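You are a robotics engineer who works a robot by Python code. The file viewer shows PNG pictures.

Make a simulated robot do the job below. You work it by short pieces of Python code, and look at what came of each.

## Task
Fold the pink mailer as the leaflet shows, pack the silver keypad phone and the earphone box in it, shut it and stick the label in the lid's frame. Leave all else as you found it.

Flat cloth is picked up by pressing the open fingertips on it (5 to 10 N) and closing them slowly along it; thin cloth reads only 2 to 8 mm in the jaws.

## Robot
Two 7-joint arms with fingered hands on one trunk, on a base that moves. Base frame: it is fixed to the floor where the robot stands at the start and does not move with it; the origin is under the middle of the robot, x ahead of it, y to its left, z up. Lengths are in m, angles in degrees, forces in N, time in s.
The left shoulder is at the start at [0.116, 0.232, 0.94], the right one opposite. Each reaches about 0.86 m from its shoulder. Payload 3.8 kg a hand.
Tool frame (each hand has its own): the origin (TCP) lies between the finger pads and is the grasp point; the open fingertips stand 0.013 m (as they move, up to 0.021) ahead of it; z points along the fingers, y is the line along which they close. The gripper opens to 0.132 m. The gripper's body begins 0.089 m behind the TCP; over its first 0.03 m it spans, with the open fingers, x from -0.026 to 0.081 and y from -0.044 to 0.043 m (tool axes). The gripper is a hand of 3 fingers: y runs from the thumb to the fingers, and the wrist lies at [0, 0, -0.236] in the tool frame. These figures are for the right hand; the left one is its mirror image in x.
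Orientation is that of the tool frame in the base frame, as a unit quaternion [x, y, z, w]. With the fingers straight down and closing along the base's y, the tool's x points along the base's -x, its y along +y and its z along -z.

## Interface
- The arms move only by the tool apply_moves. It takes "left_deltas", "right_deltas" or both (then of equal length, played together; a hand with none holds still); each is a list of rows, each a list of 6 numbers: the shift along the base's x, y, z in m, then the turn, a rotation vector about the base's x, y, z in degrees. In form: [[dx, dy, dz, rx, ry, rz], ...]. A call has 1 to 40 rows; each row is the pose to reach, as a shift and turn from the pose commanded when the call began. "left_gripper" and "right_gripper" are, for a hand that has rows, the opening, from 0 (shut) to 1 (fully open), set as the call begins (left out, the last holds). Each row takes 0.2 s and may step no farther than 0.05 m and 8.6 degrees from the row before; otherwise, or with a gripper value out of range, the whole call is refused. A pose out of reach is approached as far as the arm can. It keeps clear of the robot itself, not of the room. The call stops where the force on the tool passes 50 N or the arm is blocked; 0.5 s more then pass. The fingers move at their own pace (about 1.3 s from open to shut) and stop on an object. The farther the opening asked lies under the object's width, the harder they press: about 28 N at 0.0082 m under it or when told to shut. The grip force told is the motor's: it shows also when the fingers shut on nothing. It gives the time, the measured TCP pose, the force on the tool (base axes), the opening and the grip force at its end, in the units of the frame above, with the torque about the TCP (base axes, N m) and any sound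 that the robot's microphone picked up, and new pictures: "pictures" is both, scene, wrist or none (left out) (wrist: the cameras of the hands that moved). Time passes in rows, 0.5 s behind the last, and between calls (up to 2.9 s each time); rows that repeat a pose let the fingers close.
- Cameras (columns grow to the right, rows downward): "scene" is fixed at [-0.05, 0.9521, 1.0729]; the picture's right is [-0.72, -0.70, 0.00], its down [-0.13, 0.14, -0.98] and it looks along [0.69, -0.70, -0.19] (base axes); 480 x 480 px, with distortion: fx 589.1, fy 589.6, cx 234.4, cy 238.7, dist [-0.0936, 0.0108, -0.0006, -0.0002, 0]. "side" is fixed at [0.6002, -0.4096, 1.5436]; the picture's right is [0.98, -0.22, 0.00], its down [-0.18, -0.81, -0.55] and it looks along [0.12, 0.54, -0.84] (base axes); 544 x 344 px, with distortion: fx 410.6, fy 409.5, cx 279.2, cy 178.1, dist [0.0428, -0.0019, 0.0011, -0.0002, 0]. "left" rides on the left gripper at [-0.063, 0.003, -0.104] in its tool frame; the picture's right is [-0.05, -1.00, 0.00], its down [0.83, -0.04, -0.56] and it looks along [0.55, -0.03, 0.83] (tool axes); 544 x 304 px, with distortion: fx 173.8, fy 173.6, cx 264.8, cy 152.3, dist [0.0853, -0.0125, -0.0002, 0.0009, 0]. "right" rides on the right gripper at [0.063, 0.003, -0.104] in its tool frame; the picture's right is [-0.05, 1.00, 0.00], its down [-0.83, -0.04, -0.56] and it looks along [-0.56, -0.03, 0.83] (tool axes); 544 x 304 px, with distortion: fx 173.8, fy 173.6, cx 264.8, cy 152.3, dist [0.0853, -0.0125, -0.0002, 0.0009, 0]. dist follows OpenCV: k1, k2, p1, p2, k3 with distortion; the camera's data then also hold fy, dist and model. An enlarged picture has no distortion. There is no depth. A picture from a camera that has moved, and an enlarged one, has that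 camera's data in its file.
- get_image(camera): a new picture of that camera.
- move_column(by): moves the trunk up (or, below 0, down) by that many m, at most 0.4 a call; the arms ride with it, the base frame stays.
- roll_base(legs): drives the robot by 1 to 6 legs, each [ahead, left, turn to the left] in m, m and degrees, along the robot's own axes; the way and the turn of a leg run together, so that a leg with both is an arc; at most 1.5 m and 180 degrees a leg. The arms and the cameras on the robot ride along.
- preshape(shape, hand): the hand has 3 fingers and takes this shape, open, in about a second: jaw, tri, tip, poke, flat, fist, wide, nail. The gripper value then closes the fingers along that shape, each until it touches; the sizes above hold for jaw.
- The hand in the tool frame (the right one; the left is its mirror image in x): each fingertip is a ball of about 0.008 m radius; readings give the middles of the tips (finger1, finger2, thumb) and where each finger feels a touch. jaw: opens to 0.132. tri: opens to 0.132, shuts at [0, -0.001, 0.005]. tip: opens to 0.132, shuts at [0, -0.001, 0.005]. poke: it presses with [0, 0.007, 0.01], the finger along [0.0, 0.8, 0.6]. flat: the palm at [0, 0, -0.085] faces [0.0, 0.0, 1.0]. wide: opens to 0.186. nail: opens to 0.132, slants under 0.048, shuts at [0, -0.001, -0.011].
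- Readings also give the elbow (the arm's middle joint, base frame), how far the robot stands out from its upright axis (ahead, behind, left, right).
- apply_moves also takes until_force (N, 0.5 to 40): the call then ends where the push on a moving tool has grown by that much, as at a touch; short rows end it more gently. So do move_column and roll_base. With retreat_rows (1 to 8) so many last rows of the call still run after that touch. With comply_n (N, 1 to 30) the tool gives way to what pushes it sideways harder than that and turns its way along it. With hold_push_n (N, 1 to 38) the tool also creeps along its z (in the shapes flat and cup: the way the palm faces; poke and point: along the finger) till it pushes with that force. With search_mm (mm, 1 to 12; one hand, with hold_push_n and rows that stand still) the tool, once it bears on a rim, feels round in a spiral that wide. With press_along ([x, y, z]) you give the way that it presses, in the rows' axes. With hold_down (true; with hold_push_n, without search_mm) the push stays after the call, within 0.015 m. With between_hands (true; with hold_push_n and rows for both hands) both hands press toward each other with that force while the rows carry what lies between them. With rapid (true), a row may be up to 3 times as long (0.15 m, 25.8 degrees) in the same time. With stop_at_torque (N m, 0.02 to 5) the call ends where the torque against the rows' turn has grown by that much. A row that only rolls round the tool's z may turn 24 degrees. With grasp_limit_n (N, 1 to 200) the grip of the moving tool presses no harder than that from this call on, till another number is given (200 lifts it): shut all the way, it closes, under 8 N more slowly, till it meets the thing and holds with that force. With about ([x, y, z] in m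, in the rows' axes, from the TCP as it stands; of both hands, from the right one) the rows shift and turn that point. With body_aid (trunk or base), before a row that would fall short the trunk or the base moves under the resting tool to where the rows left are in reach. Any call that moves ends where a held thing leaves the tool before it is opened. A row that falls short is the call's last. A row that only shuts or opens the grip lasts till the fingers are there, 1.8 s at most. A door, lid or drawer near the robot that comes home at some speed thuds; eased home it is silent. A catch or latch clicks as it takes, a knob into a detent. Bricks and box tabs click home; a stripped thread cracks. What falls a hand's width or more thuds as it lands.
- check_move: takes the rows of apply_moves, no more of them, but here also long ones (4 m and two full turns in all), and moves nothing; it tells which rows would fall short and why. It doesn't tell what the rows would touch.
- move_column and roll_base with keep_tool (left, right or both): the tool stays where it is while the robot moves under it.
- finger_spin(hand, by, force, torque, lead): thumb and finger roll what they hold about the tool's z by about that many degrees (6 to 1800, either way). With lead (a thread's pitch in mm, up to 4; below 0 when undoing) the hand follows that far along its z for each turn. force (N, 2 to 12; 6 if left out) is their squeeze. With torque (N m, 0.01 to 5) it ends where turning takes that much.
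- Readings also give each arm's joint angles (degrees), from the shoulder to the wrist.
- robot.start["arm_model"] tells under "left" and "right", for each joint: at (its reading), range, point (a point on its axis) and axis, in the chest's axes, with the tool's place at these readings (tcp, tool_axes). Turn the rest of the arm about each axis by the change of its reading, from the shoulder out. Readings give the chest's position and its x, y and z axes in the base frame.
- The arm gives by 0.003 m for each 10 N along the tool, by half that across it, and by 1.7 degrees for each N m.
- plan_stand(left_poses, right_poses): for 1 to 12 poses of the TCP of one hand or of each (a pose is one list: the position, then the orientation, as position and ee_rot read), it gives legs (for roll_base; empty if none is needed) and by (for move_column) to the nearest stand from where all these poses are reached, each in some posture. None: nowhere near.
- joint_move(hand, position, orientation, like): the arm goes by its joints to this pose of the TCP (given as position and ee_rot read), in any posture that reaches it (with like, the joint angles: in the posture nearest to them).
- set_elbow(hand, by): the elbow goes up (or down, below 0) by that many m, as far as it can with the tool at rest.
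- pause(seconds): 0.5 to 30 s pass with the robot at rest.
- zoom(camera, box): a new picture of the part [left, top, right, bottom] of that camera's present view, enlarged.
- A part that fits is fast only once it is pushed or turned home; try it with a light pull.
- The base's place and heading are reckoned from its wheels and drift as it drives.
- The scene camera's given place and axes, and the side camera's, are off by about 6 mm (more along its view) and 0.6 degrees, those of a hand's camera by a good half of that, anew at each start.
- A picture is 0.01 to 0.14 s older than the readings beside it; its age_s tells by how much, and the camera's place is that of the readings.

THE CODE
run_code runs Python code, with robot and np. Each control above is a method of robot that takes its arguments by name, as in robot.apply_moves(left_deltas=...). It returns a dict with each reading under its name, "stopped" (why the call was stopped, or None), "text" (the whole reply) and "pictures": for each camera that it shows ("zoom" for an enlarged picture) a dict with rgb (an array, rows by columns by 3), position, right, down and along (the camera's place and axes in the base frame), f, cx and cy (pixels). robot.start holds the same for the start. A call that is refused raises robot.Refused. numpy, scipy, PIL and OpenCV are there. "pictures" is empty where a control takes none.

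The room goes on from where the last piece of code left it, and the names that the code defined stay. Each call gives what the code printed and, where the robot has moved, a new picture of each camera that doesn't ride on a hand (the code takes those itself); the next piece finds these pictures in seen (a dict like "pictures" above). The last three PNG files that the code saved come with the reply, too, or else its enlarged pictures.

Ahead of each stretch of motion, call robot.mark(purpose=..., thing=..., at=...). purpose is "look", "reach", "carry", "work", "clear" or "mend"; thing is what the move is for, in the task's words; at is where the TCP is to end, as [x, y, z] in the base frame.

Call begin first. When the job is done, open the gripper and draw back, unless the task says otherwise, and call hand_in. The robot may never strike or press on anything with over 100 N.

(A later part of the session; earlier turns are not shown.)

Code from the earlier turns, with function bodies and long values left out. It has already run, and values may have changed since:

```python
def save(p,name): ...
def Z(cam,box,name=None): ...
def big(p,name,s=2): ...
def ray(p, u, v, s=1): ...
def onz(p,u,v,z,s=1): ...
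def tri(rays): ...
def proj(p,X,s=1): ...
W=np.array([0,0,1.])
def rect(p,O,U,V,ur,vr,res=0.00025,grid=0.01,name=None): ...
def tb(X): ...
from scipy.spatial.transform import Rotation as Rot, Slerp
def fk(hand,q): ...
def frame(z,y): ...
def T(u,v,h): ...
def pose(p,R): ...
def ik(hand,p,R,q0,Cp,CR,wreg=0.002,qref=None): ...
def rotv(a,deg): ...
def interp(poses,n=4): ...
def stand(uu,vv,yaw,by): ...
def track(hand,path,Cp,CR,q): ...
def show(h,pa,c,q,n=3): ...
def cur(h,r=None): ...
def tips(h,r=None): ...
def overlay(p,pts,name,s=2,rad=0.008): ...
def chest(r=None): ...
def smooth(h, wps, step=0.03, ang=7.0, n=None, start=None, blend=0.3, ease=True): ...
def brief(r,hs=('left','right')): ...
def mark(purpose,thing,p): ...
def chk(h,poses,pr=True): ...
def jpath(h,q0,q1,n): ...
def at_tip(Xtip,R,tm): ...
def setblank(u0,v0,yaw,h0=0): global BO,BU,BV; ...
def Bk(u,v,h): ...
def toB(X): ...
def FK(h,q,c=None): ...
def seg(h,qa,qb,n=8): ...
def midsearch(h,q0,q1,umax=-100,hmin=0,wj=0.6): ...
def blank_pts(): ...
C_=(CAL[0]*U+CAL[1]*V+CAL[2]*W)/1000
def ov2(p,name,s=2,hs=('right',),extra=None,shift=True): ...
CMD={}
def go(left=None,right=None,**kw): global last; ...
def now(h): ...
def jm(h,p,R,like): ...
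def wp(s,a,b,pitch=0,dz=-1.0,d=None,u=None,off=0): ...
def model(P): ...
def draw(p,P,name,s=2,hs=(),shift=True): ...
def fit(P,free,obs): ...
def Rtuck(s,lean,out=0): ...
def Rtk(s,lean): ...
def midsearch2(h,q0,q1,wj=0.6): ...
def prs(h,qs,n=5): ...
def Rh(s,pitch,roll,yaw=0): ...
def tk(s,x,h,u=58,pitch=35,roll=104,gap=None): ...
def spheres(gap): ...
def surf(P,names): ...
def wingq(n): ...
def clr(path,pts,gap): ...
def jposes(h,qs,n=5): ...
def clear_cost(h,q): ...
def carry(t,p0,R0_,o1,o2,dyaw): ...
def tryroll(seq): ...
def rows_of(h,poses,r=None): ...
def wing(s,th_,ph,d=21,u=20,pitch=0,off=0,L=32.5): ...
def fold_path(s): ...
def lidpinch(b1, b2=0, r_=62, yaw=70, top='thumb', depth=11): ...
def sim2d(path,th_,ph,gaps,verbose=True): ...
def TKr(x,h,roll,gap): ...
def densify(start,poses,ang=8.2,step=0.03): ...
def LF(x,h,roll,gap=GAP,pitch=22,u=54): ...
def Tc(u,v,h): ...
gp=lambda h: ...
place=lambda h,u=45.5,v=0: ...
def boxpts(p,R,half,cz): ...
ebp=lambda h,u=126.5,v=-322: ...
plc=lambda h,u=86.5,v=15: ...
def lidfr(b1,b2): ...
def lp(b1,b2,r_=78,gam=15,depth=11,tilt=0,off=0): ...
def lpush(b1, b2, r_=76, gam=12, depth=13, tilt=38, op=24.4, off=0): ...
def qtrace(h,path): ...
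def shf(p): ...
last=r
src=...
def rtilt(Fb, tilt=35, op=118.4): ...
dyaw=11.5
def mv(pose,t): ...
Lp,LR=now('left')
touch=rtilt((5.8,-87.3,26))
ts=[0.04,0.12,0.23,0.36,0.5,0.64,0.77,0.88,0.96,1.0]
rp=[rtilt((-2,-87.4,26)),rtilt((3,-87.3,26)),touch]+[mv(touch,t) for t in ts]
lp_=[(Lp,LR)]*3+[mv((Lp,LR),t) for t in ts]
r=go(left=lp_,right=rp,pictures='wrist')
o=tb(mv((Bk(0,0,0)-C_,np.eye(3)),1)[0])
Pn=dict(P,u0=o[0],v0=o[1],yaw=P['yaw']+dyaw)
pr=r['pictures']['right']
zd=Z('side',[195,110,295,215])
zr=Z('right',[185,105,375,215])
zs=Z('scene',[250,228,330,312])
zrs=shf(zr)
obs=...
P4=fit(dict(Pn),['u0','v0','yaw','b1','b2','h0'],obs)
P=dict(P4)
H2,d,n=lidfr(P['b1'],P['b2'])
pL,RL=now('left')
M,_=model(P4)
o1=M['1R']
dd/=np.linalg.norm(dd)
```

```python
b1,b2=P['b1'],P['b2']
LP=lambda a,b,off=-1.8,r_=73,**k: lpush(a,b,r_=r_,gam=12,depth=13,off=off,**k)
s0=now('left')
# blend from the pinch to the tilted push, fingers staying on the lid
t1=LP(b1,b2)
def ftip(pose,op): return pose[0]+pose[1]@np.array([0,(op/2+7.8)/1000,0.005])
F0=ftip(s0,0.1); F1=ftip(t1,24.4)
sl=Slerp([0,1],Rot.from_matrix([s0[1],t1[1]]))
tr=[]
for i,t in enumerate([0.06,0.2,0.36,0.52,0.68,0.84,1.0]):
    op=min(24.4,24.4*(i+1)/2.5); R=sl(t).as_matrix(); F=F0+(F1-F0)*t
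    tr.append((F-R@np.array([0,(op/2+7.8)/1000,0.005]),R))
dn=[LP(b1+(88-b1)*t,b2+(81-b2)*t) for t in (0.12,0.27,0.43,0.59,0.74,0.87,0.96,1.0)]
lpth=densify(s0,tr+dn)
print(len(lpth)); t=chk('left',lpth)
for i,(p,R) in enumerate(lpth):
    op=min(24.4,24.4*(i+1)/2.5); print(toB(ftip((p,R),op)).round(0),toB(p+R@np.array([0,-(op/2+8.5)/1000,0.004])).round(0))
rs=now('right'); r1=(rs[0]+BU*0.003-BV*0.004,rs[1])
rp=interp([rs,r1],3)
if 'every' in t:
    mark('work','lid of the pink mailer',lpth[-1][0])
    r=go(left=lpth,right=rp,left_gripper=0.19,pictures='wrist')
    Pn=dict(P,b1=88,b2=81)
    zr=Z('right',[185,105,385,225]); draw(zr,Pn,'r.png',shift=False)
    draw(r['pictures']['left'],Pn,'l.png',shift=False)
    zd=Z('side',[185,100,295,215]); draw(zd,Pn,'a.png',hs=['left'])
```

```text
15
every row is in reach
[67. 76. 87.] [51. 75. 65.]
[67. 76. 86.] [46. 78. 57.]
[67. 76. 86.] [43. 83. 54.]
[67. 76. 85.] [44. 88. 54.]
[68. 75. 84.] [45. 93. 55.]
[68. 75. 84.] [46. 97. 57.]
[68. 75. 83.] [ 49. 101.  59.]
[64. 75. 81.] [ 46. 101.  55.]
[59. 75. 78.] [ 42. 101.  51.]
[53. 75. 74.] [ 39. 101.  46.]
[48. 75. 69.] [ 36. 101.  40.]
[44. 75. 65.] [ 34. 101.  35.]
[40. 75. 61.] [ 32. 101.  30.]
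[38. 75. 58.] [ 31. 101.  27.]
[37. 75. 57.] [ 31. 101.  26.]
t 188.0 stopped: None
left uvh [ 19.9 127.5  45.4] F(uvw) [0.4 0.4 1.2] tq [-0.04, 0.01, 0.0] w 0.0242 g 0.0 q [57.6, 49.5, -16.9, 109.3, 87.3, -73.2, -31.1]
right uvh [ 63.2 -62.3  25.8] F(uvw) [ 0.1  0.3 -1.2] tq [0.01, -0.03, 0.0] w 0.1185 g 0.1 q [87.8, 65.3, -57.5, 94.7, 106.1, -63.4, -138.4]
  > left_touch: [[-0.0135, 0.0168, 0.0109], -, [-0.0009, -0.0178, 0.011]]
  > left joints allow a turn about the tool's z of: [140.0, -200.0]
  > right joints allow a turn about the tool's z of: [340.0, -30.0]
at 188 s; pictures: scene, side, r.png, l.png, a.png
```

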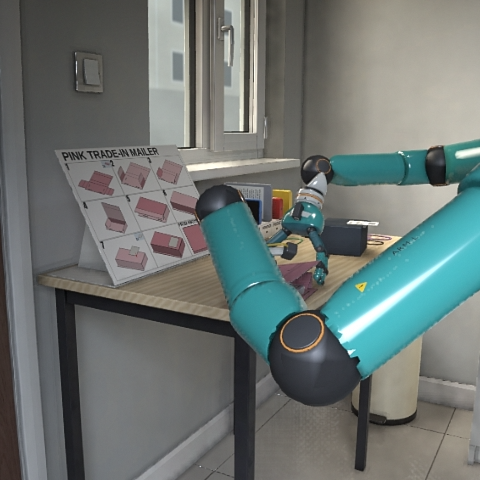

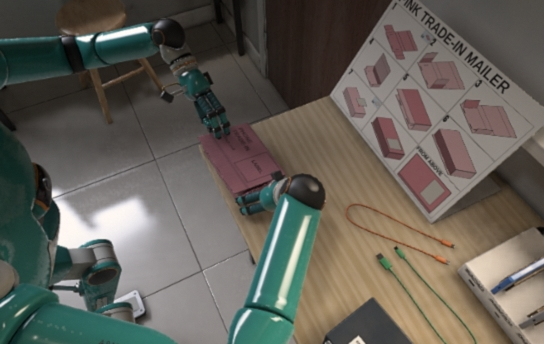

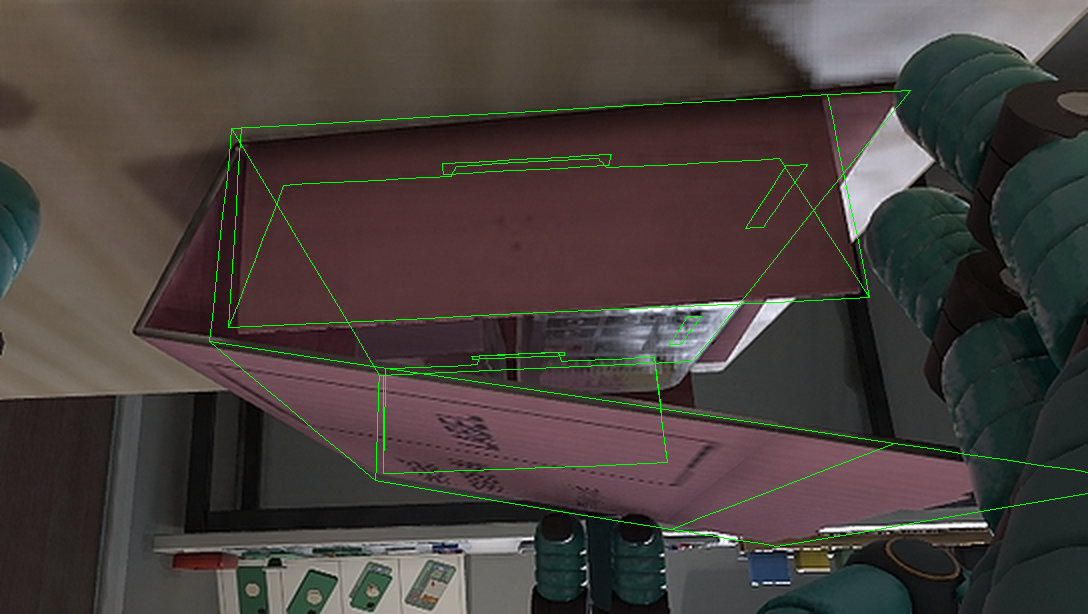

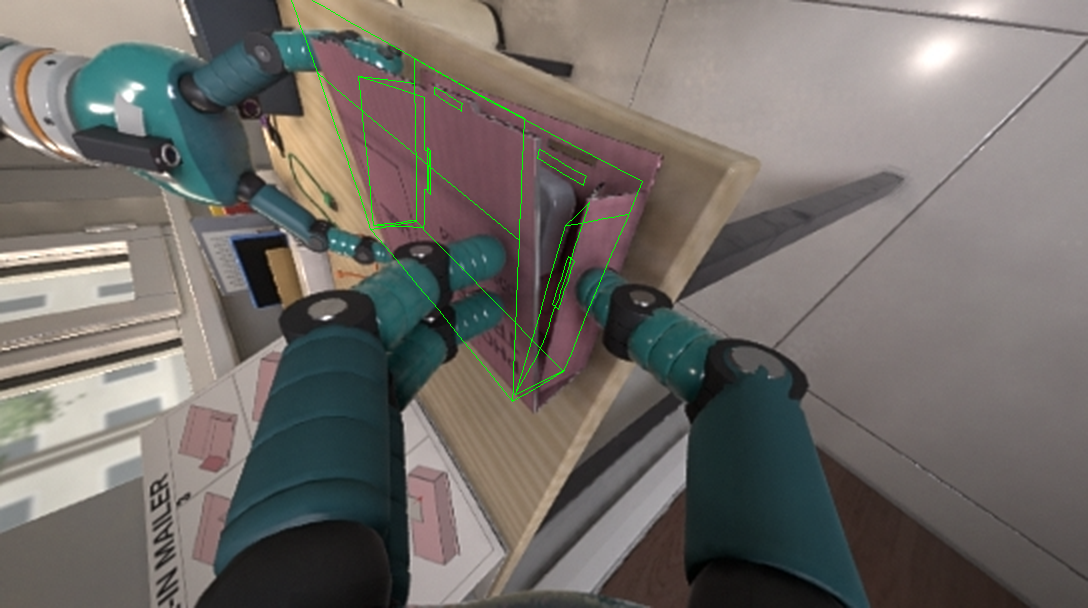

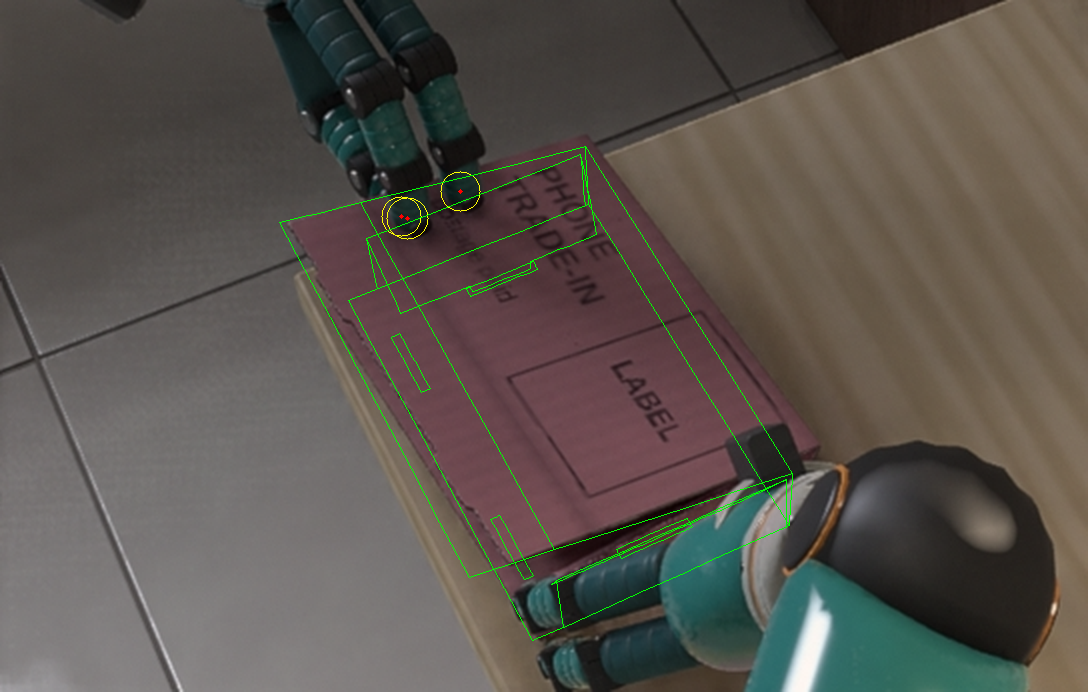

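```python
zd=Z('side',[190,110,290,215]); big(zd,'a.png',2)
zr=Z('right',[190,110,380,215]); big(zr,'r.png',2)
zl=Z('left',[225,50,385,215]); big(zl,'l.png',2)
print(last['left_fingertips'],[toB(x).round(1) for x in tips('left')],[toB(x).round(1) for x in tips('right')])
```

```text
[[-0.0119, 0.0201, 0.005], [0.0122, 0.0199, 0.0052], [-0.0001, -0.0213, 0.0053]] [array([25.5, 70.2, 56.1]), array([49.2, 74.3, 54.5]), array([30.8, 98.2, 23.8])] [array([   4.3, -107.7,   12.2]), array([  3.4, -88.5,  26.5]), array([ 140. , -101.1,   21.4])]
at 188 s; pictures: a.png, r.png, l.png
```

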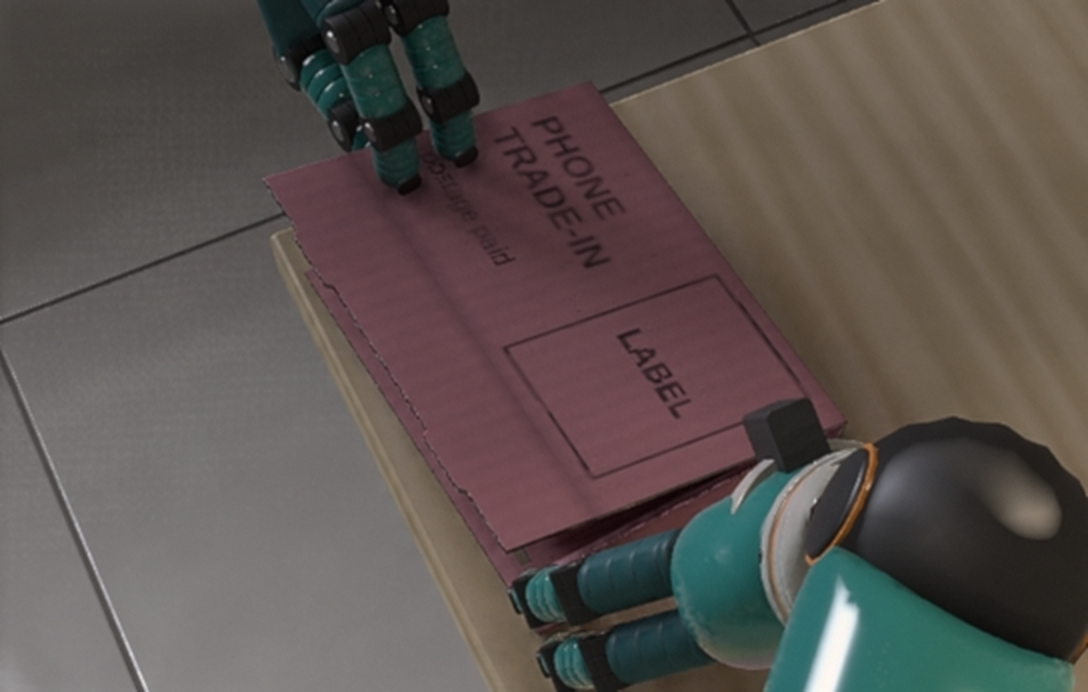

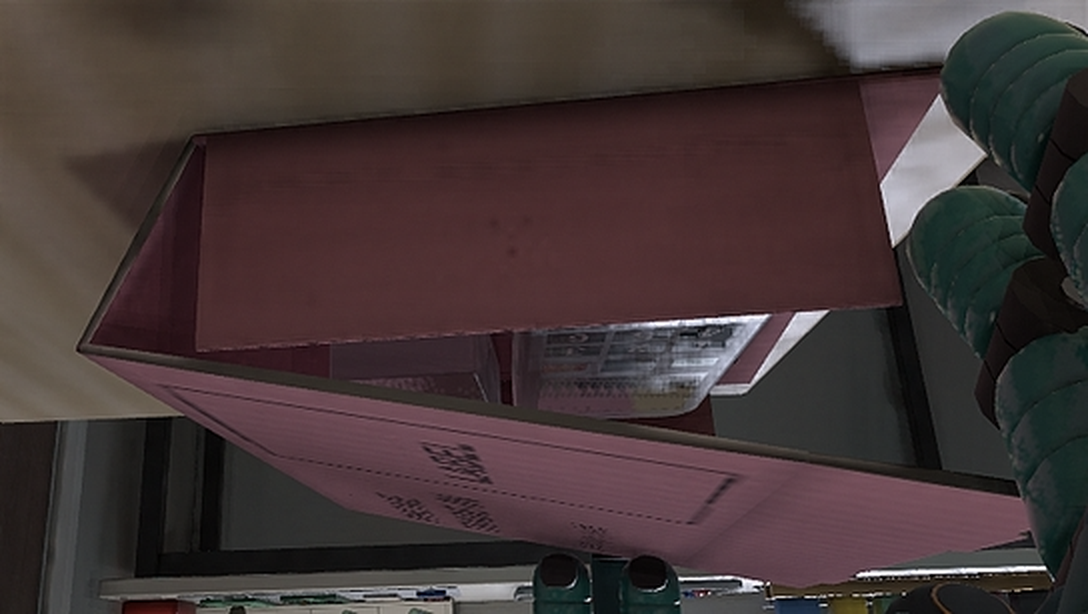

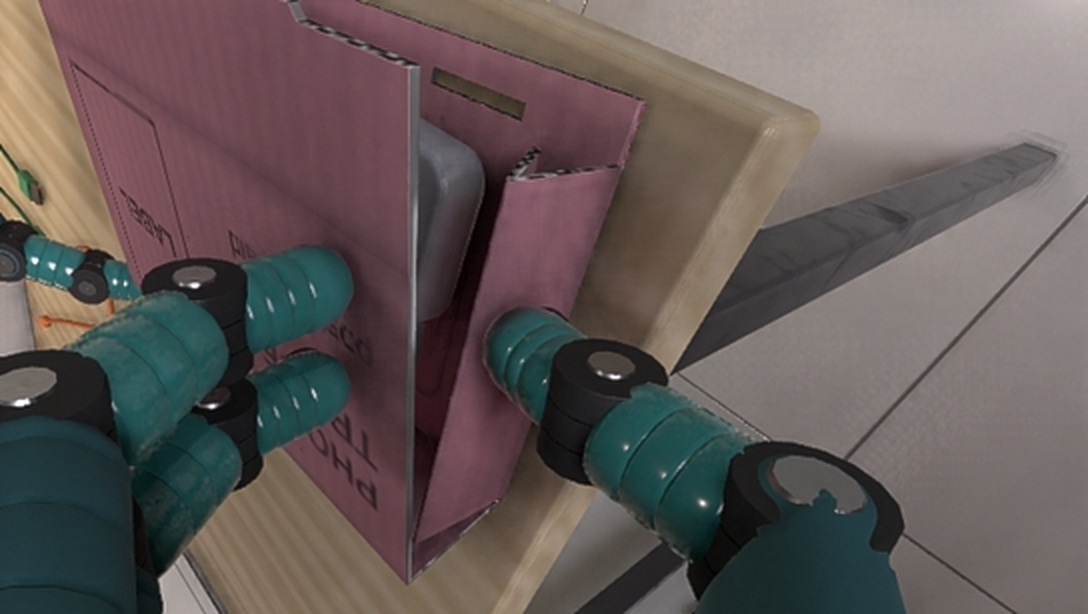

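```python
src2=src.replace("f=lambda u,v,h:o+(bu*u+bv*v+W*h)/1000","Q_=rotv(-bv,P.get('pit',0))@rotv(bu,P.get('rol',0)); f=lambda u,v,h:o+Q_@(bu*u+bv*v+W*h)/1000")
exec(src2)
zrs=shf(zr); zls=shf(zl)
obs=[(zd,2,'3L',(263,179)),(zd,2,'3R',(508,552)),(zd,2,'1L',(590,82)),(zd,2,'FL',(304,273)),
     (zrs,2,'BR',(196,138)),(zrs,2,'1R',(84,348)),(zrs,2,'Rr0',(902,306)),(zrs,2,'Rr1',(196,352)),(zrs,2,'Rh0',(860,80)),(zrs,2,'1L',(350,509)),
     (zls,2,'FL',(643,102)),(zls,2,'3L',(417,67)),(zls,2,'1L',(411,581)),(zls,2,'Lr0',(507,181)),(zls,2,'BL',(502,500))]
P5=fit(dict(P,b1=68,b2=98,pit=0,rol=0),['u0','v0','yaw','b1','b2','h0','pit','rol'],obs)
draw(zr,P5,'r.png',shift=False); draw(zl,P5,'l.png',shift=False); draw(zd,P5,'a.png',hs=['left','right'])
```

```text
{'u0': -13.1, 'v0': 40.6, 'yaw': 5.4, 'thR': 90, 'phR': 151, 'thL': 92, 'phL': 150, 'b1': 65.3, 'b2': 103.5, 'h0': -1.9, 'b3': 0, 'L2': 95.7, 'L1': 35.1, 'L3': 32.3, 'pit': -0.1, 'rol': -0.2} res mm [ 0.5  0.2 -1.6 -0.9 -1.3  0.8 -0.6  0.1  0.7 -0.2  0.3  0.1 -1.3  0.1
  0.3 -0.3 -1.8  0.2 -1.4 -1.9  0.5 -1.4  0.3  0.  -2.4  1.2 -0.7 -0.4
 -1.1 -0.4]
at 188 s; pictures: r.png, l.png, a.png
```

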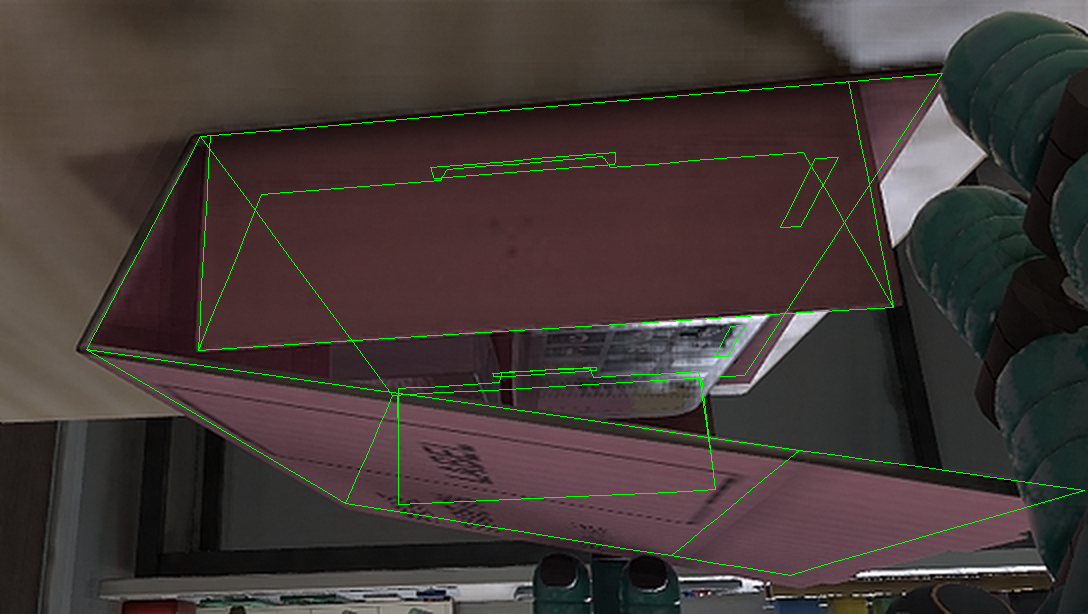

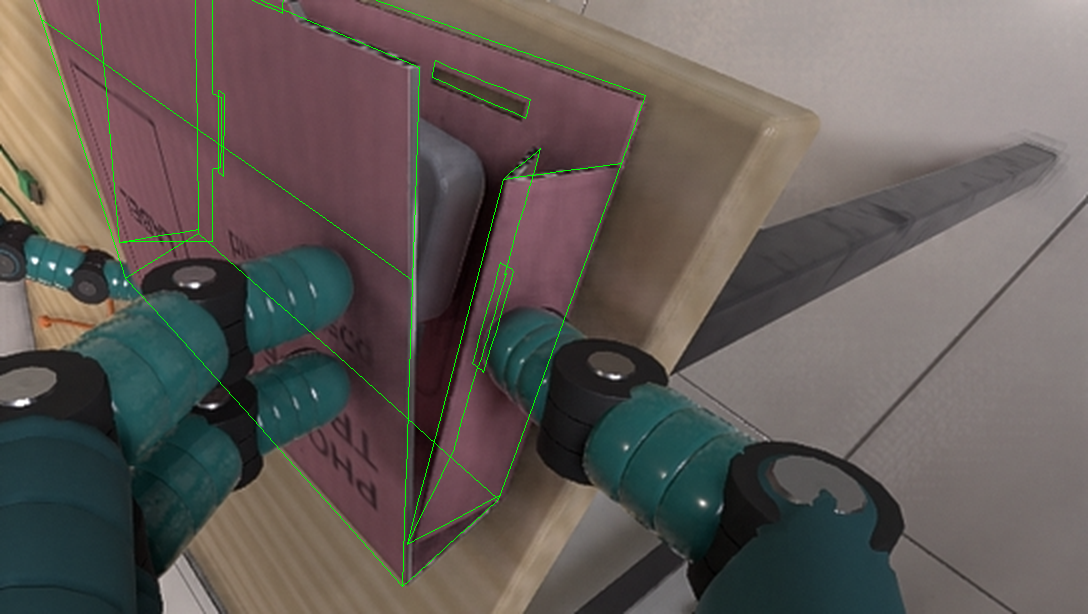

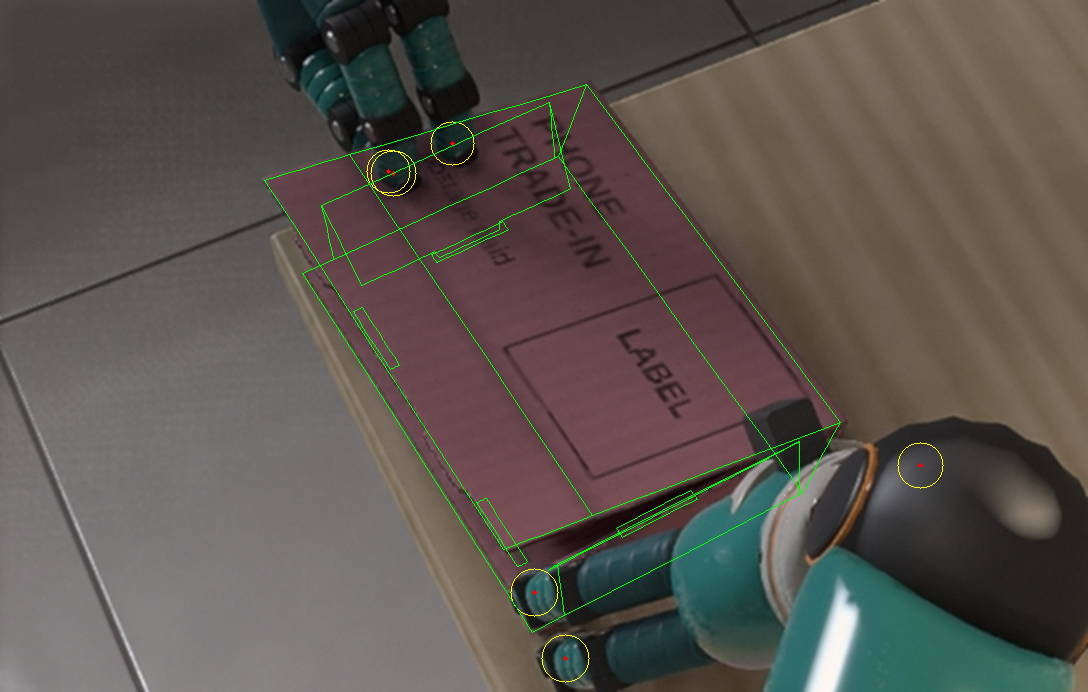

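```python
P=dict(P5,h0=0,pit=0,rol=0); setblank(P['u0'],P['v0'],P['yaw'])
H2,d,n=lidfr(P['b1'],P['b2'])
print('left tips in lid frame',[( round((x-H2)@d*1000,1), round((x-H2)@BV*1000,1), round((x-H2)@n*1000,1)) for x in tips('left')])
print([toB(x).round(1) for x in tips('left')],[toB(x).round(1) for x in tips('right')])
def clampp(fu,fh,op,pit=0,v=-12):
    # finger-ball centre at blank (fu,v,fh); pit>0: thumb lower than the fingers
    R=rotv(BV,pit)@frame(-W,-BU)
    return Bk(fu,v,fh)-R@np.array([0,(op/2+7.6)/1000,0.0055]),R
def rt(pose,op): return [toB(pose[0]+pose[1]@np.array(t)).round(1) for t in ([0,(op/2+7.6)/1000,0.0055],[0,-(op/2+10.4)/1000,0.0042])]
print(rt(clampp(0.5,36,116,4),116))
rs=now('right')
over=clampp(0.5,72,116,4)
ap=smooth('right',[(rs[0]-BV*0.016+W*0.012,rs[1]),(Bk(68,-108,78),rotv(BU,18)@over[1] if (rotv(BU,18)@over[1])[:,2]@BV>0 else rotv(BU,-18)@over[1]),clampp(0.5,84,116,4,v=-45),over],start=rs,step=0.025,ang=6)
print(len(ap)); chk('right',ap+[clampp(0.5,36,116,4),clampp(1,17,100,0)])
for p,R in ap: print([toB(p+R@np.array(t)).round(0) for t in last['right_fingertips']])
```

```text
left tips in lid frame [(np.float64(89.4), np.float64(66.3), np.float64(7.0)), (np.float64(65.6), np.float64(68.8), np.float64(10.1)), (np.float64(76.2), np.float64(93.8), np.float64(-23.3))]
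[array([34.3, 66.3, 56.1]), array([58.2, 68.8, 54.5]), array([41.3, 93.8, 23.8])] [array([   1.8, -110. ,   12.2]), array([  2.2, -90.7,  26.5]), array([ 137.7, -112. ,   21.4])]
[array([  0.5, -12. ,  36. ]), array([134.3, -12. ,  27.9])]
10
every row is in reach
[array([   3., -119.,   19.]), array([   3., -100.,   33.]), array([ 139., -120.,   28.])]
[array([   3., -125.,   35.]), array([   3., -104.,   48.]), array([ 139., -122.,   42.])]
[array([   2., -123.,   50.]), array([   1., -101.,   61.]), array([ 138., -115.,   53.])]
[array([   1., -120.,   66.]), array([  0., -98.,  75.]), array([ 137., -108.,   65.])]
[array([   1., -109.,   75.]), array([ -0., -87.,  82.]), array([136., -95.,  71.])]
[array([  0., -90.,  78.]), array([ -1., -67.,  83.]), array([136., -76.,  73.])]
[array([ -0., -70.,  82.]), array([ -1., -47.,  84.]), array([135., -57.,  75.])]
[array([ -1., -48.,  81.]), array([ -2., -25.,  82.]), array([135., -36.,  73.])]
[array([ -1., -32.,  75.]), array([-2., -8., 76.]), array([135., -19.,  67.])]
[array([ -1., -24.,  72.]), array([-2., -0., 73.]), array([135., -11.,  65.])]
at 188 s; pictures: scene, side
```

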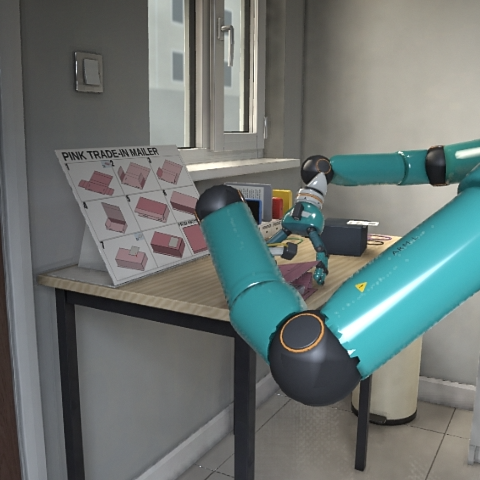

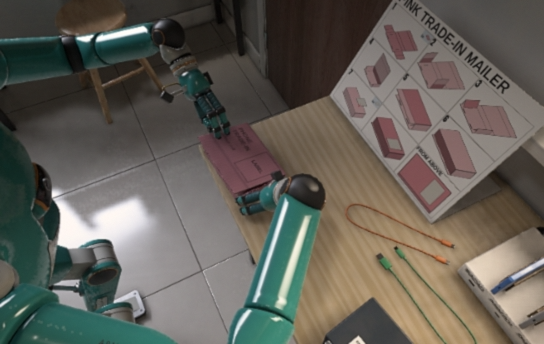

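```python
over=clampp(0.5,68,115.5,4)
ap=smooth('right',[(rs[0]-BV*0.017+W*0.012,rs[1]),(Bk(68,-110,78),rotv(BU,18)@over[1] if (rotv(BU,18)@over[1])[:,2]@BV>0 else rotv(BU,-18)@over[1]),clampp(0.5,84,116,4,v=-45),over],start=rs,step=0.025,ang=6)
mark('reach','front flap of the pink mailer',over[0])
r=go(right=ap,right_gripper=0.875,pictures='wrist')
print([toB(x).round(1) for x in tips('right')])
draw(r['pictures']['right'],P,'r.png',shift=False)
pl=robot.get_image(camera='left')['pictures']['left']; draw(pl,P,'l.png',shift=False,hs=['right'])
```

```text
t 190.5 stopped: None
left uvh [ 19.9 127.4  45.8] F(uvw) [ 0.4 -0.1  0.8] tq [-0.04, 0.0, 0.02] w 0.0263 g 0.1 q [57.5, 49.5, -16.9, 109.1, 87.3, -73.1, -31.3]
right uvh [50.2 31.8 71.5] F(uvw) [-0.1  0.3  0. ] tq [-0.01, 0.0, 0.02] w 0.1138 g 0.0 q [114.9, 38.1, -71.7, 80.6, 93.4, -94.1, -117.1]
  > left_touch: [[-0.014, 0.0158, 0.0091], -, -]
  > right joints allow a turn about the tool's z of: [290.0, -50.0]
[array([ -1.2, -25.6,  69. ]), array([-1.7, -1.3, 69.3]), array([131.6, -13.9,  61.4])]
at 190 s; pictures: scene, side, r.png, l.png
```

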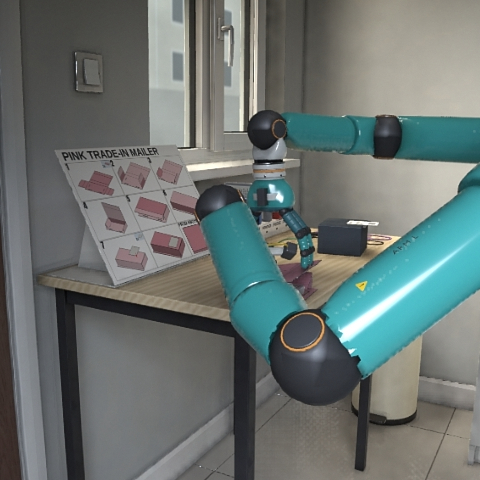

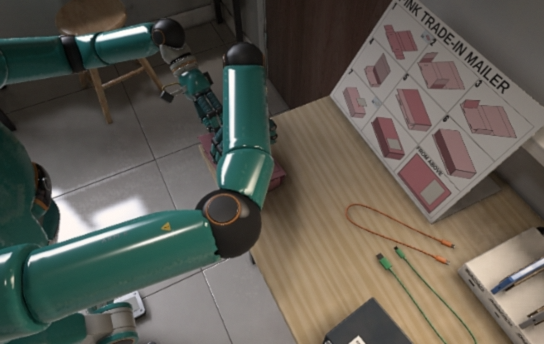

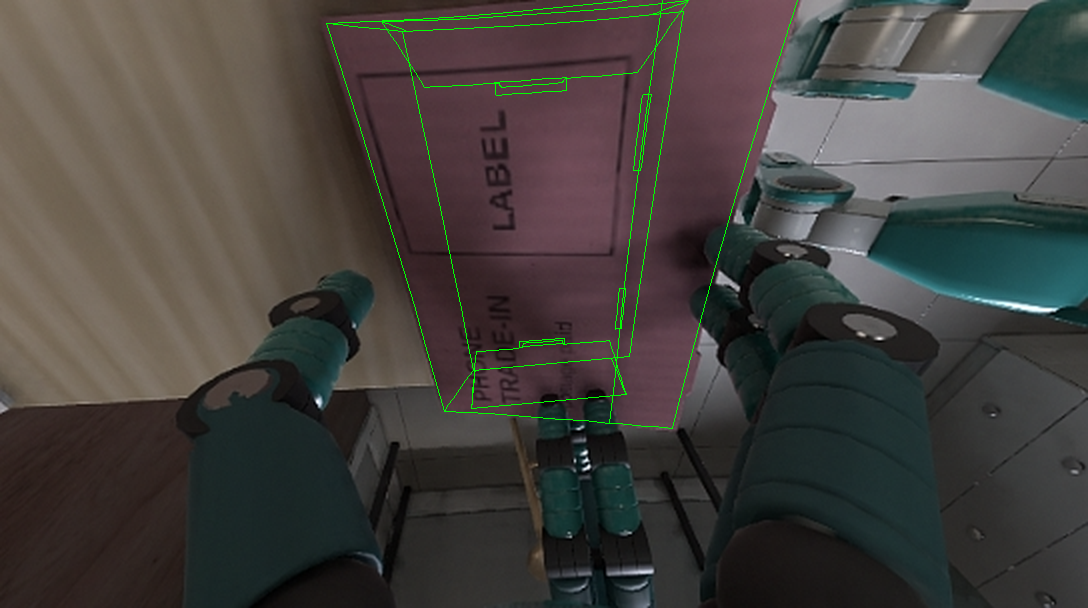

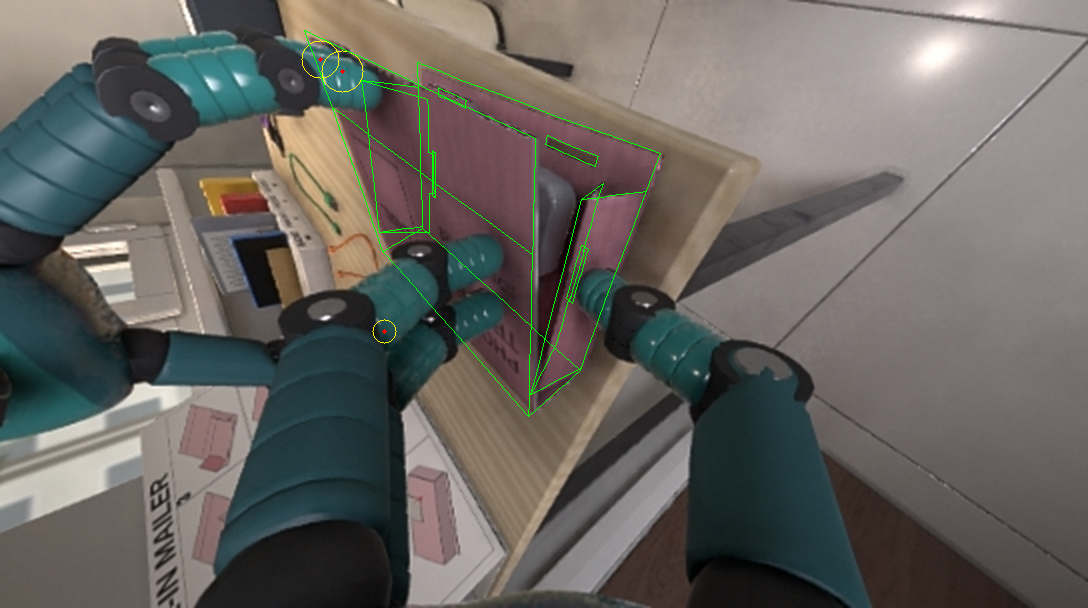

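```python
path=[clampp(3,h,114,4,v=-11) for h in (62,55,48,42,38,35.5)]
mark('work','front flap of the pink mailer',path[-1][0])
r=go(right=path,until_force=8,pictures='wrist')
print([toB(x).round(1) for x in tips('right')])
big(r['pictures']['right'],'r.png')
zl=Z('left',[130,10,390,225]); draw(zl,dict(P,b2=106,b3=42),'l.png',shift=False)
```

```text
t 192.4 stopped: None
left uvh [ 19.7 127.4  45.6] F(uvw) [ 0.4  0.7 -0.8] tq [-0.02, -0.01, 0.0] w 0.0261 g 0.0 q [57.9, 49.7, -16.7, 109.5, 87.5, -73.4, -30.8]
right uvh [52.5 35.1 41.2] F(uvw) [ 0.  -0.8  6.4] tq [-0.16, 0.38, 0.08] w 0.116 g 0.0 q [113.9, 37.1, -74.3, 79.2, 93.1, -91.1, -118.1]
  > right_touch: [[0.0122, 0.0637, 0.0113], [-0.0118, 0.0635, 0.0111], -]
  > right joints allow a turn about the tool's z of: [290.0, -50.0]
[array([  0.6, -22.7,  39.5]), array([ 0.9,  1.5, 39.7]), array([134.1, -10.5,  30.4])]
at 192 s; pictures: scene, side, r.png, l.png
```

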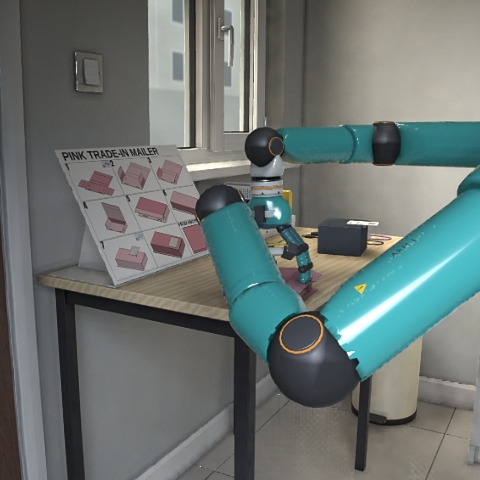

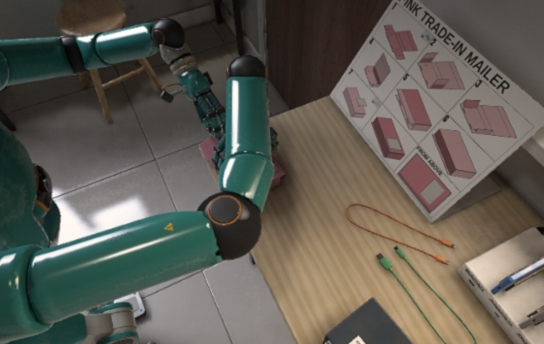

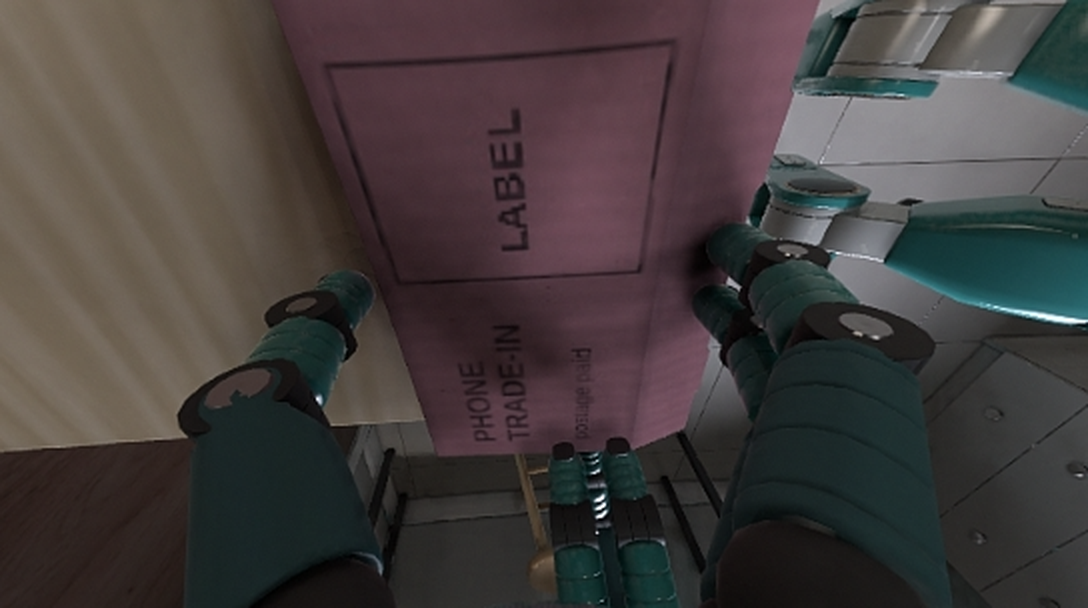

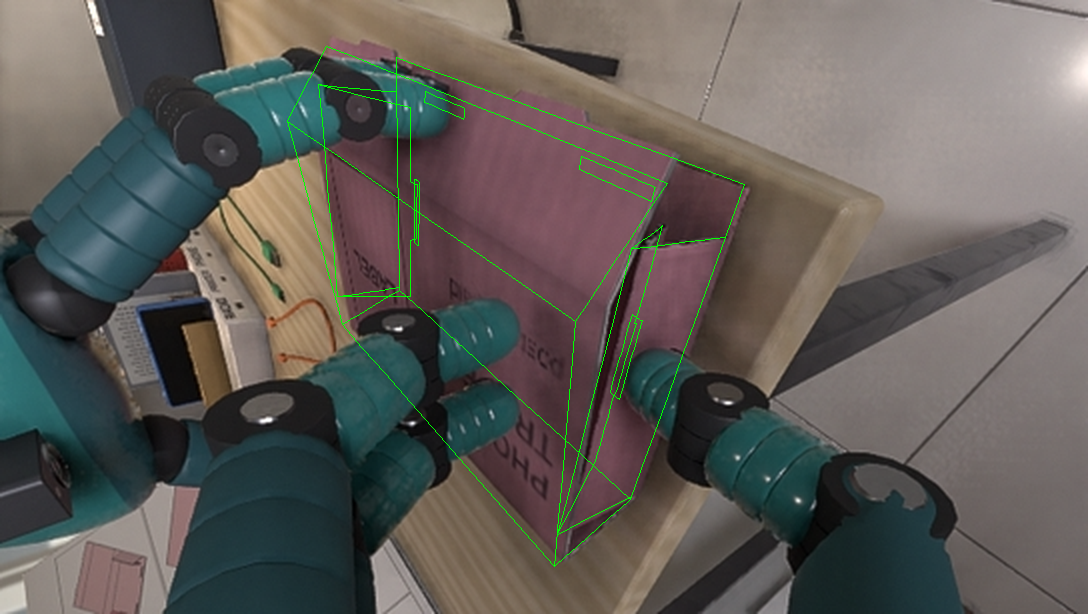

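```python
zl=Z('left',[240,45,380,215]); big(zl,'l.png',2)
zl2=Z('left',[255,140,335,215]); big(zl2,'a.png',2)
pr=robot.get_image(camera='right')['pictures']['right']
rect(pr,Bk(0,0,35),BU,BV,(-0.03,0.15),(-0.09,0.10),res=0.00025,name='r.png')
```

```text
at 192 s; pictures: l.png, a.png, r.png
```

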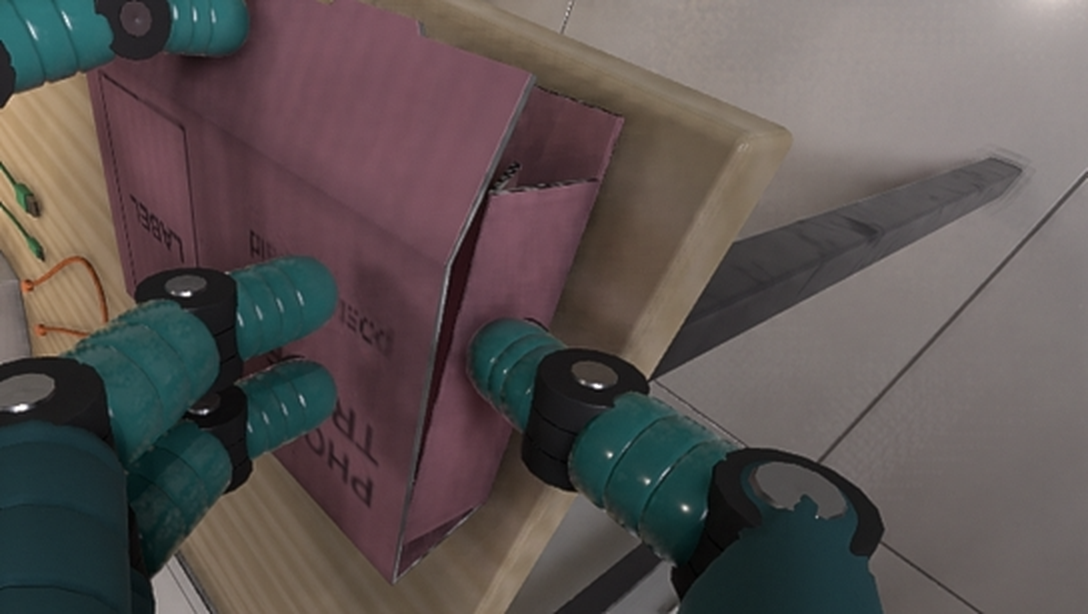

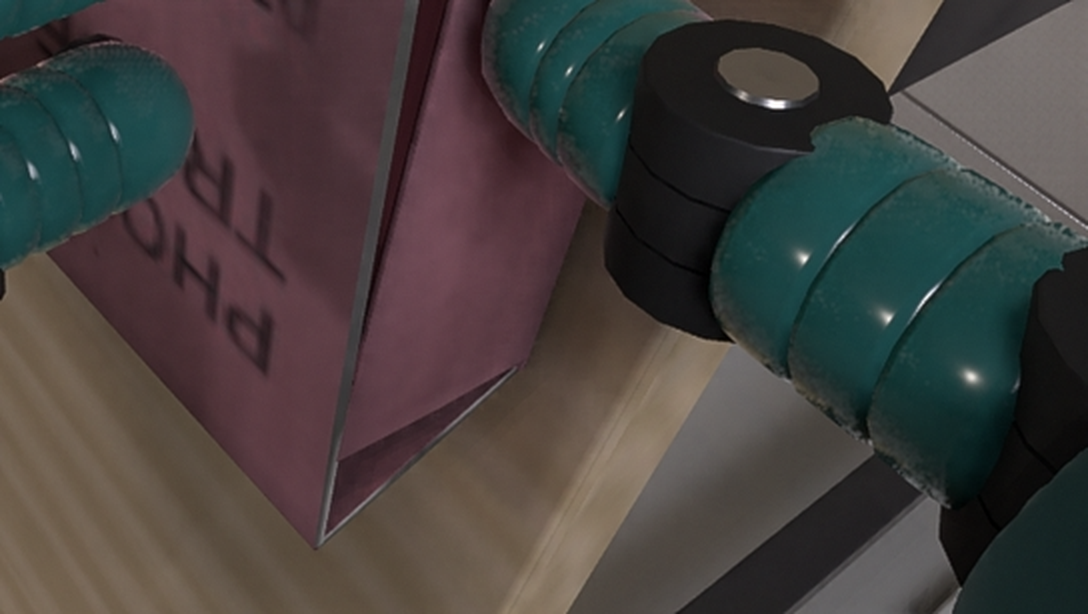

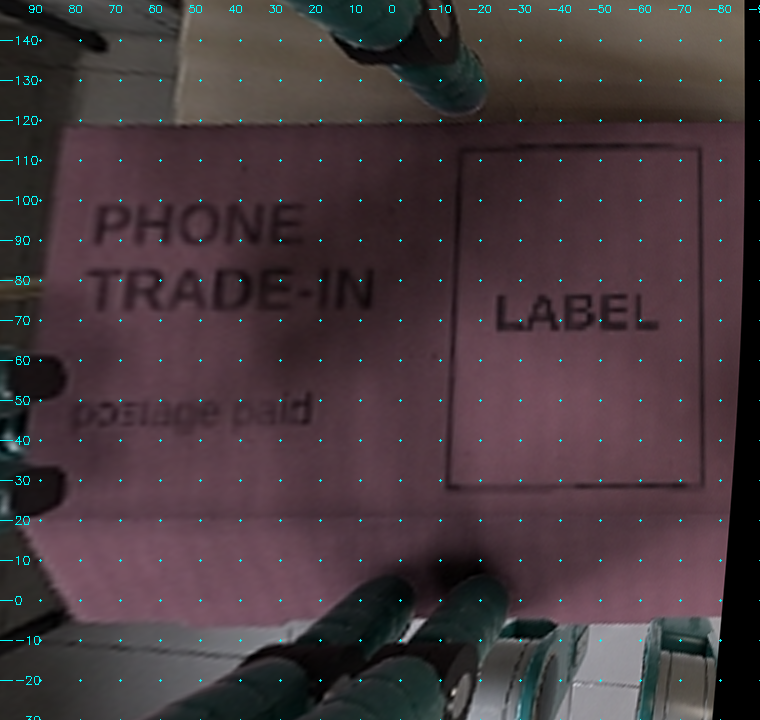

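```python
path=[clampp(2,33.5,114,4,v=-11),clampp(0.5,31,114,3.5,v=-11),clampp(-0.5,28.5,114,3,v=-11)]
CMD['right']=clampp(3,35.5,114,4,v=-11)
mark('work','front flap of the pink mailer',path[-1][0])
r=go(right=path,until_force=8,pictures='wrist')
print([toB(x).round(1) for x in tips('right')])
pr=r['pictures']['right']; rect(pr,Bk(0,0,38),BU,BV,(-0.03,0.15),(-0.09,0.10),res=0.00025,name='r.png')
zl=Z('left',[200,30,380,215]); big(zl,'l.png',2)
```

```text
t 193.4 stopped: None
left uvh [ 19.6 127.5  45.7] F(uvw) [-0.  -1.4 -0.1] tq [-0.01, -0.01, -0.02] w 0.0261 g 0.2 q [57.9, 49.7, -16.7, 109.5, 87.5, -73.4, -30.8]
right uvh [46.8 35.4 35.5] F(uvw) [-1.8  0.8  5.3] tq [-0.11, 0.33, -0.02] w 0.1151 g 0.1 q [113.4, 37.8, -74.5, 81.6, 92.1, -90.1, -116.8]
  > right_touch: [[0.0124, 0.0621, 0.0096], [-0.011, 0.064, 0.0105], -]
  > right joints allow a turn about the tool's z of: [290.0, -50.0]
[array([ -2.4, -21.6,  32. ]), array([-4.8,  2.1, 33. ]), array([128.6,  -9.6,  25.8])]
at 194 s; pictures: scene, side, r.png, l.png
```

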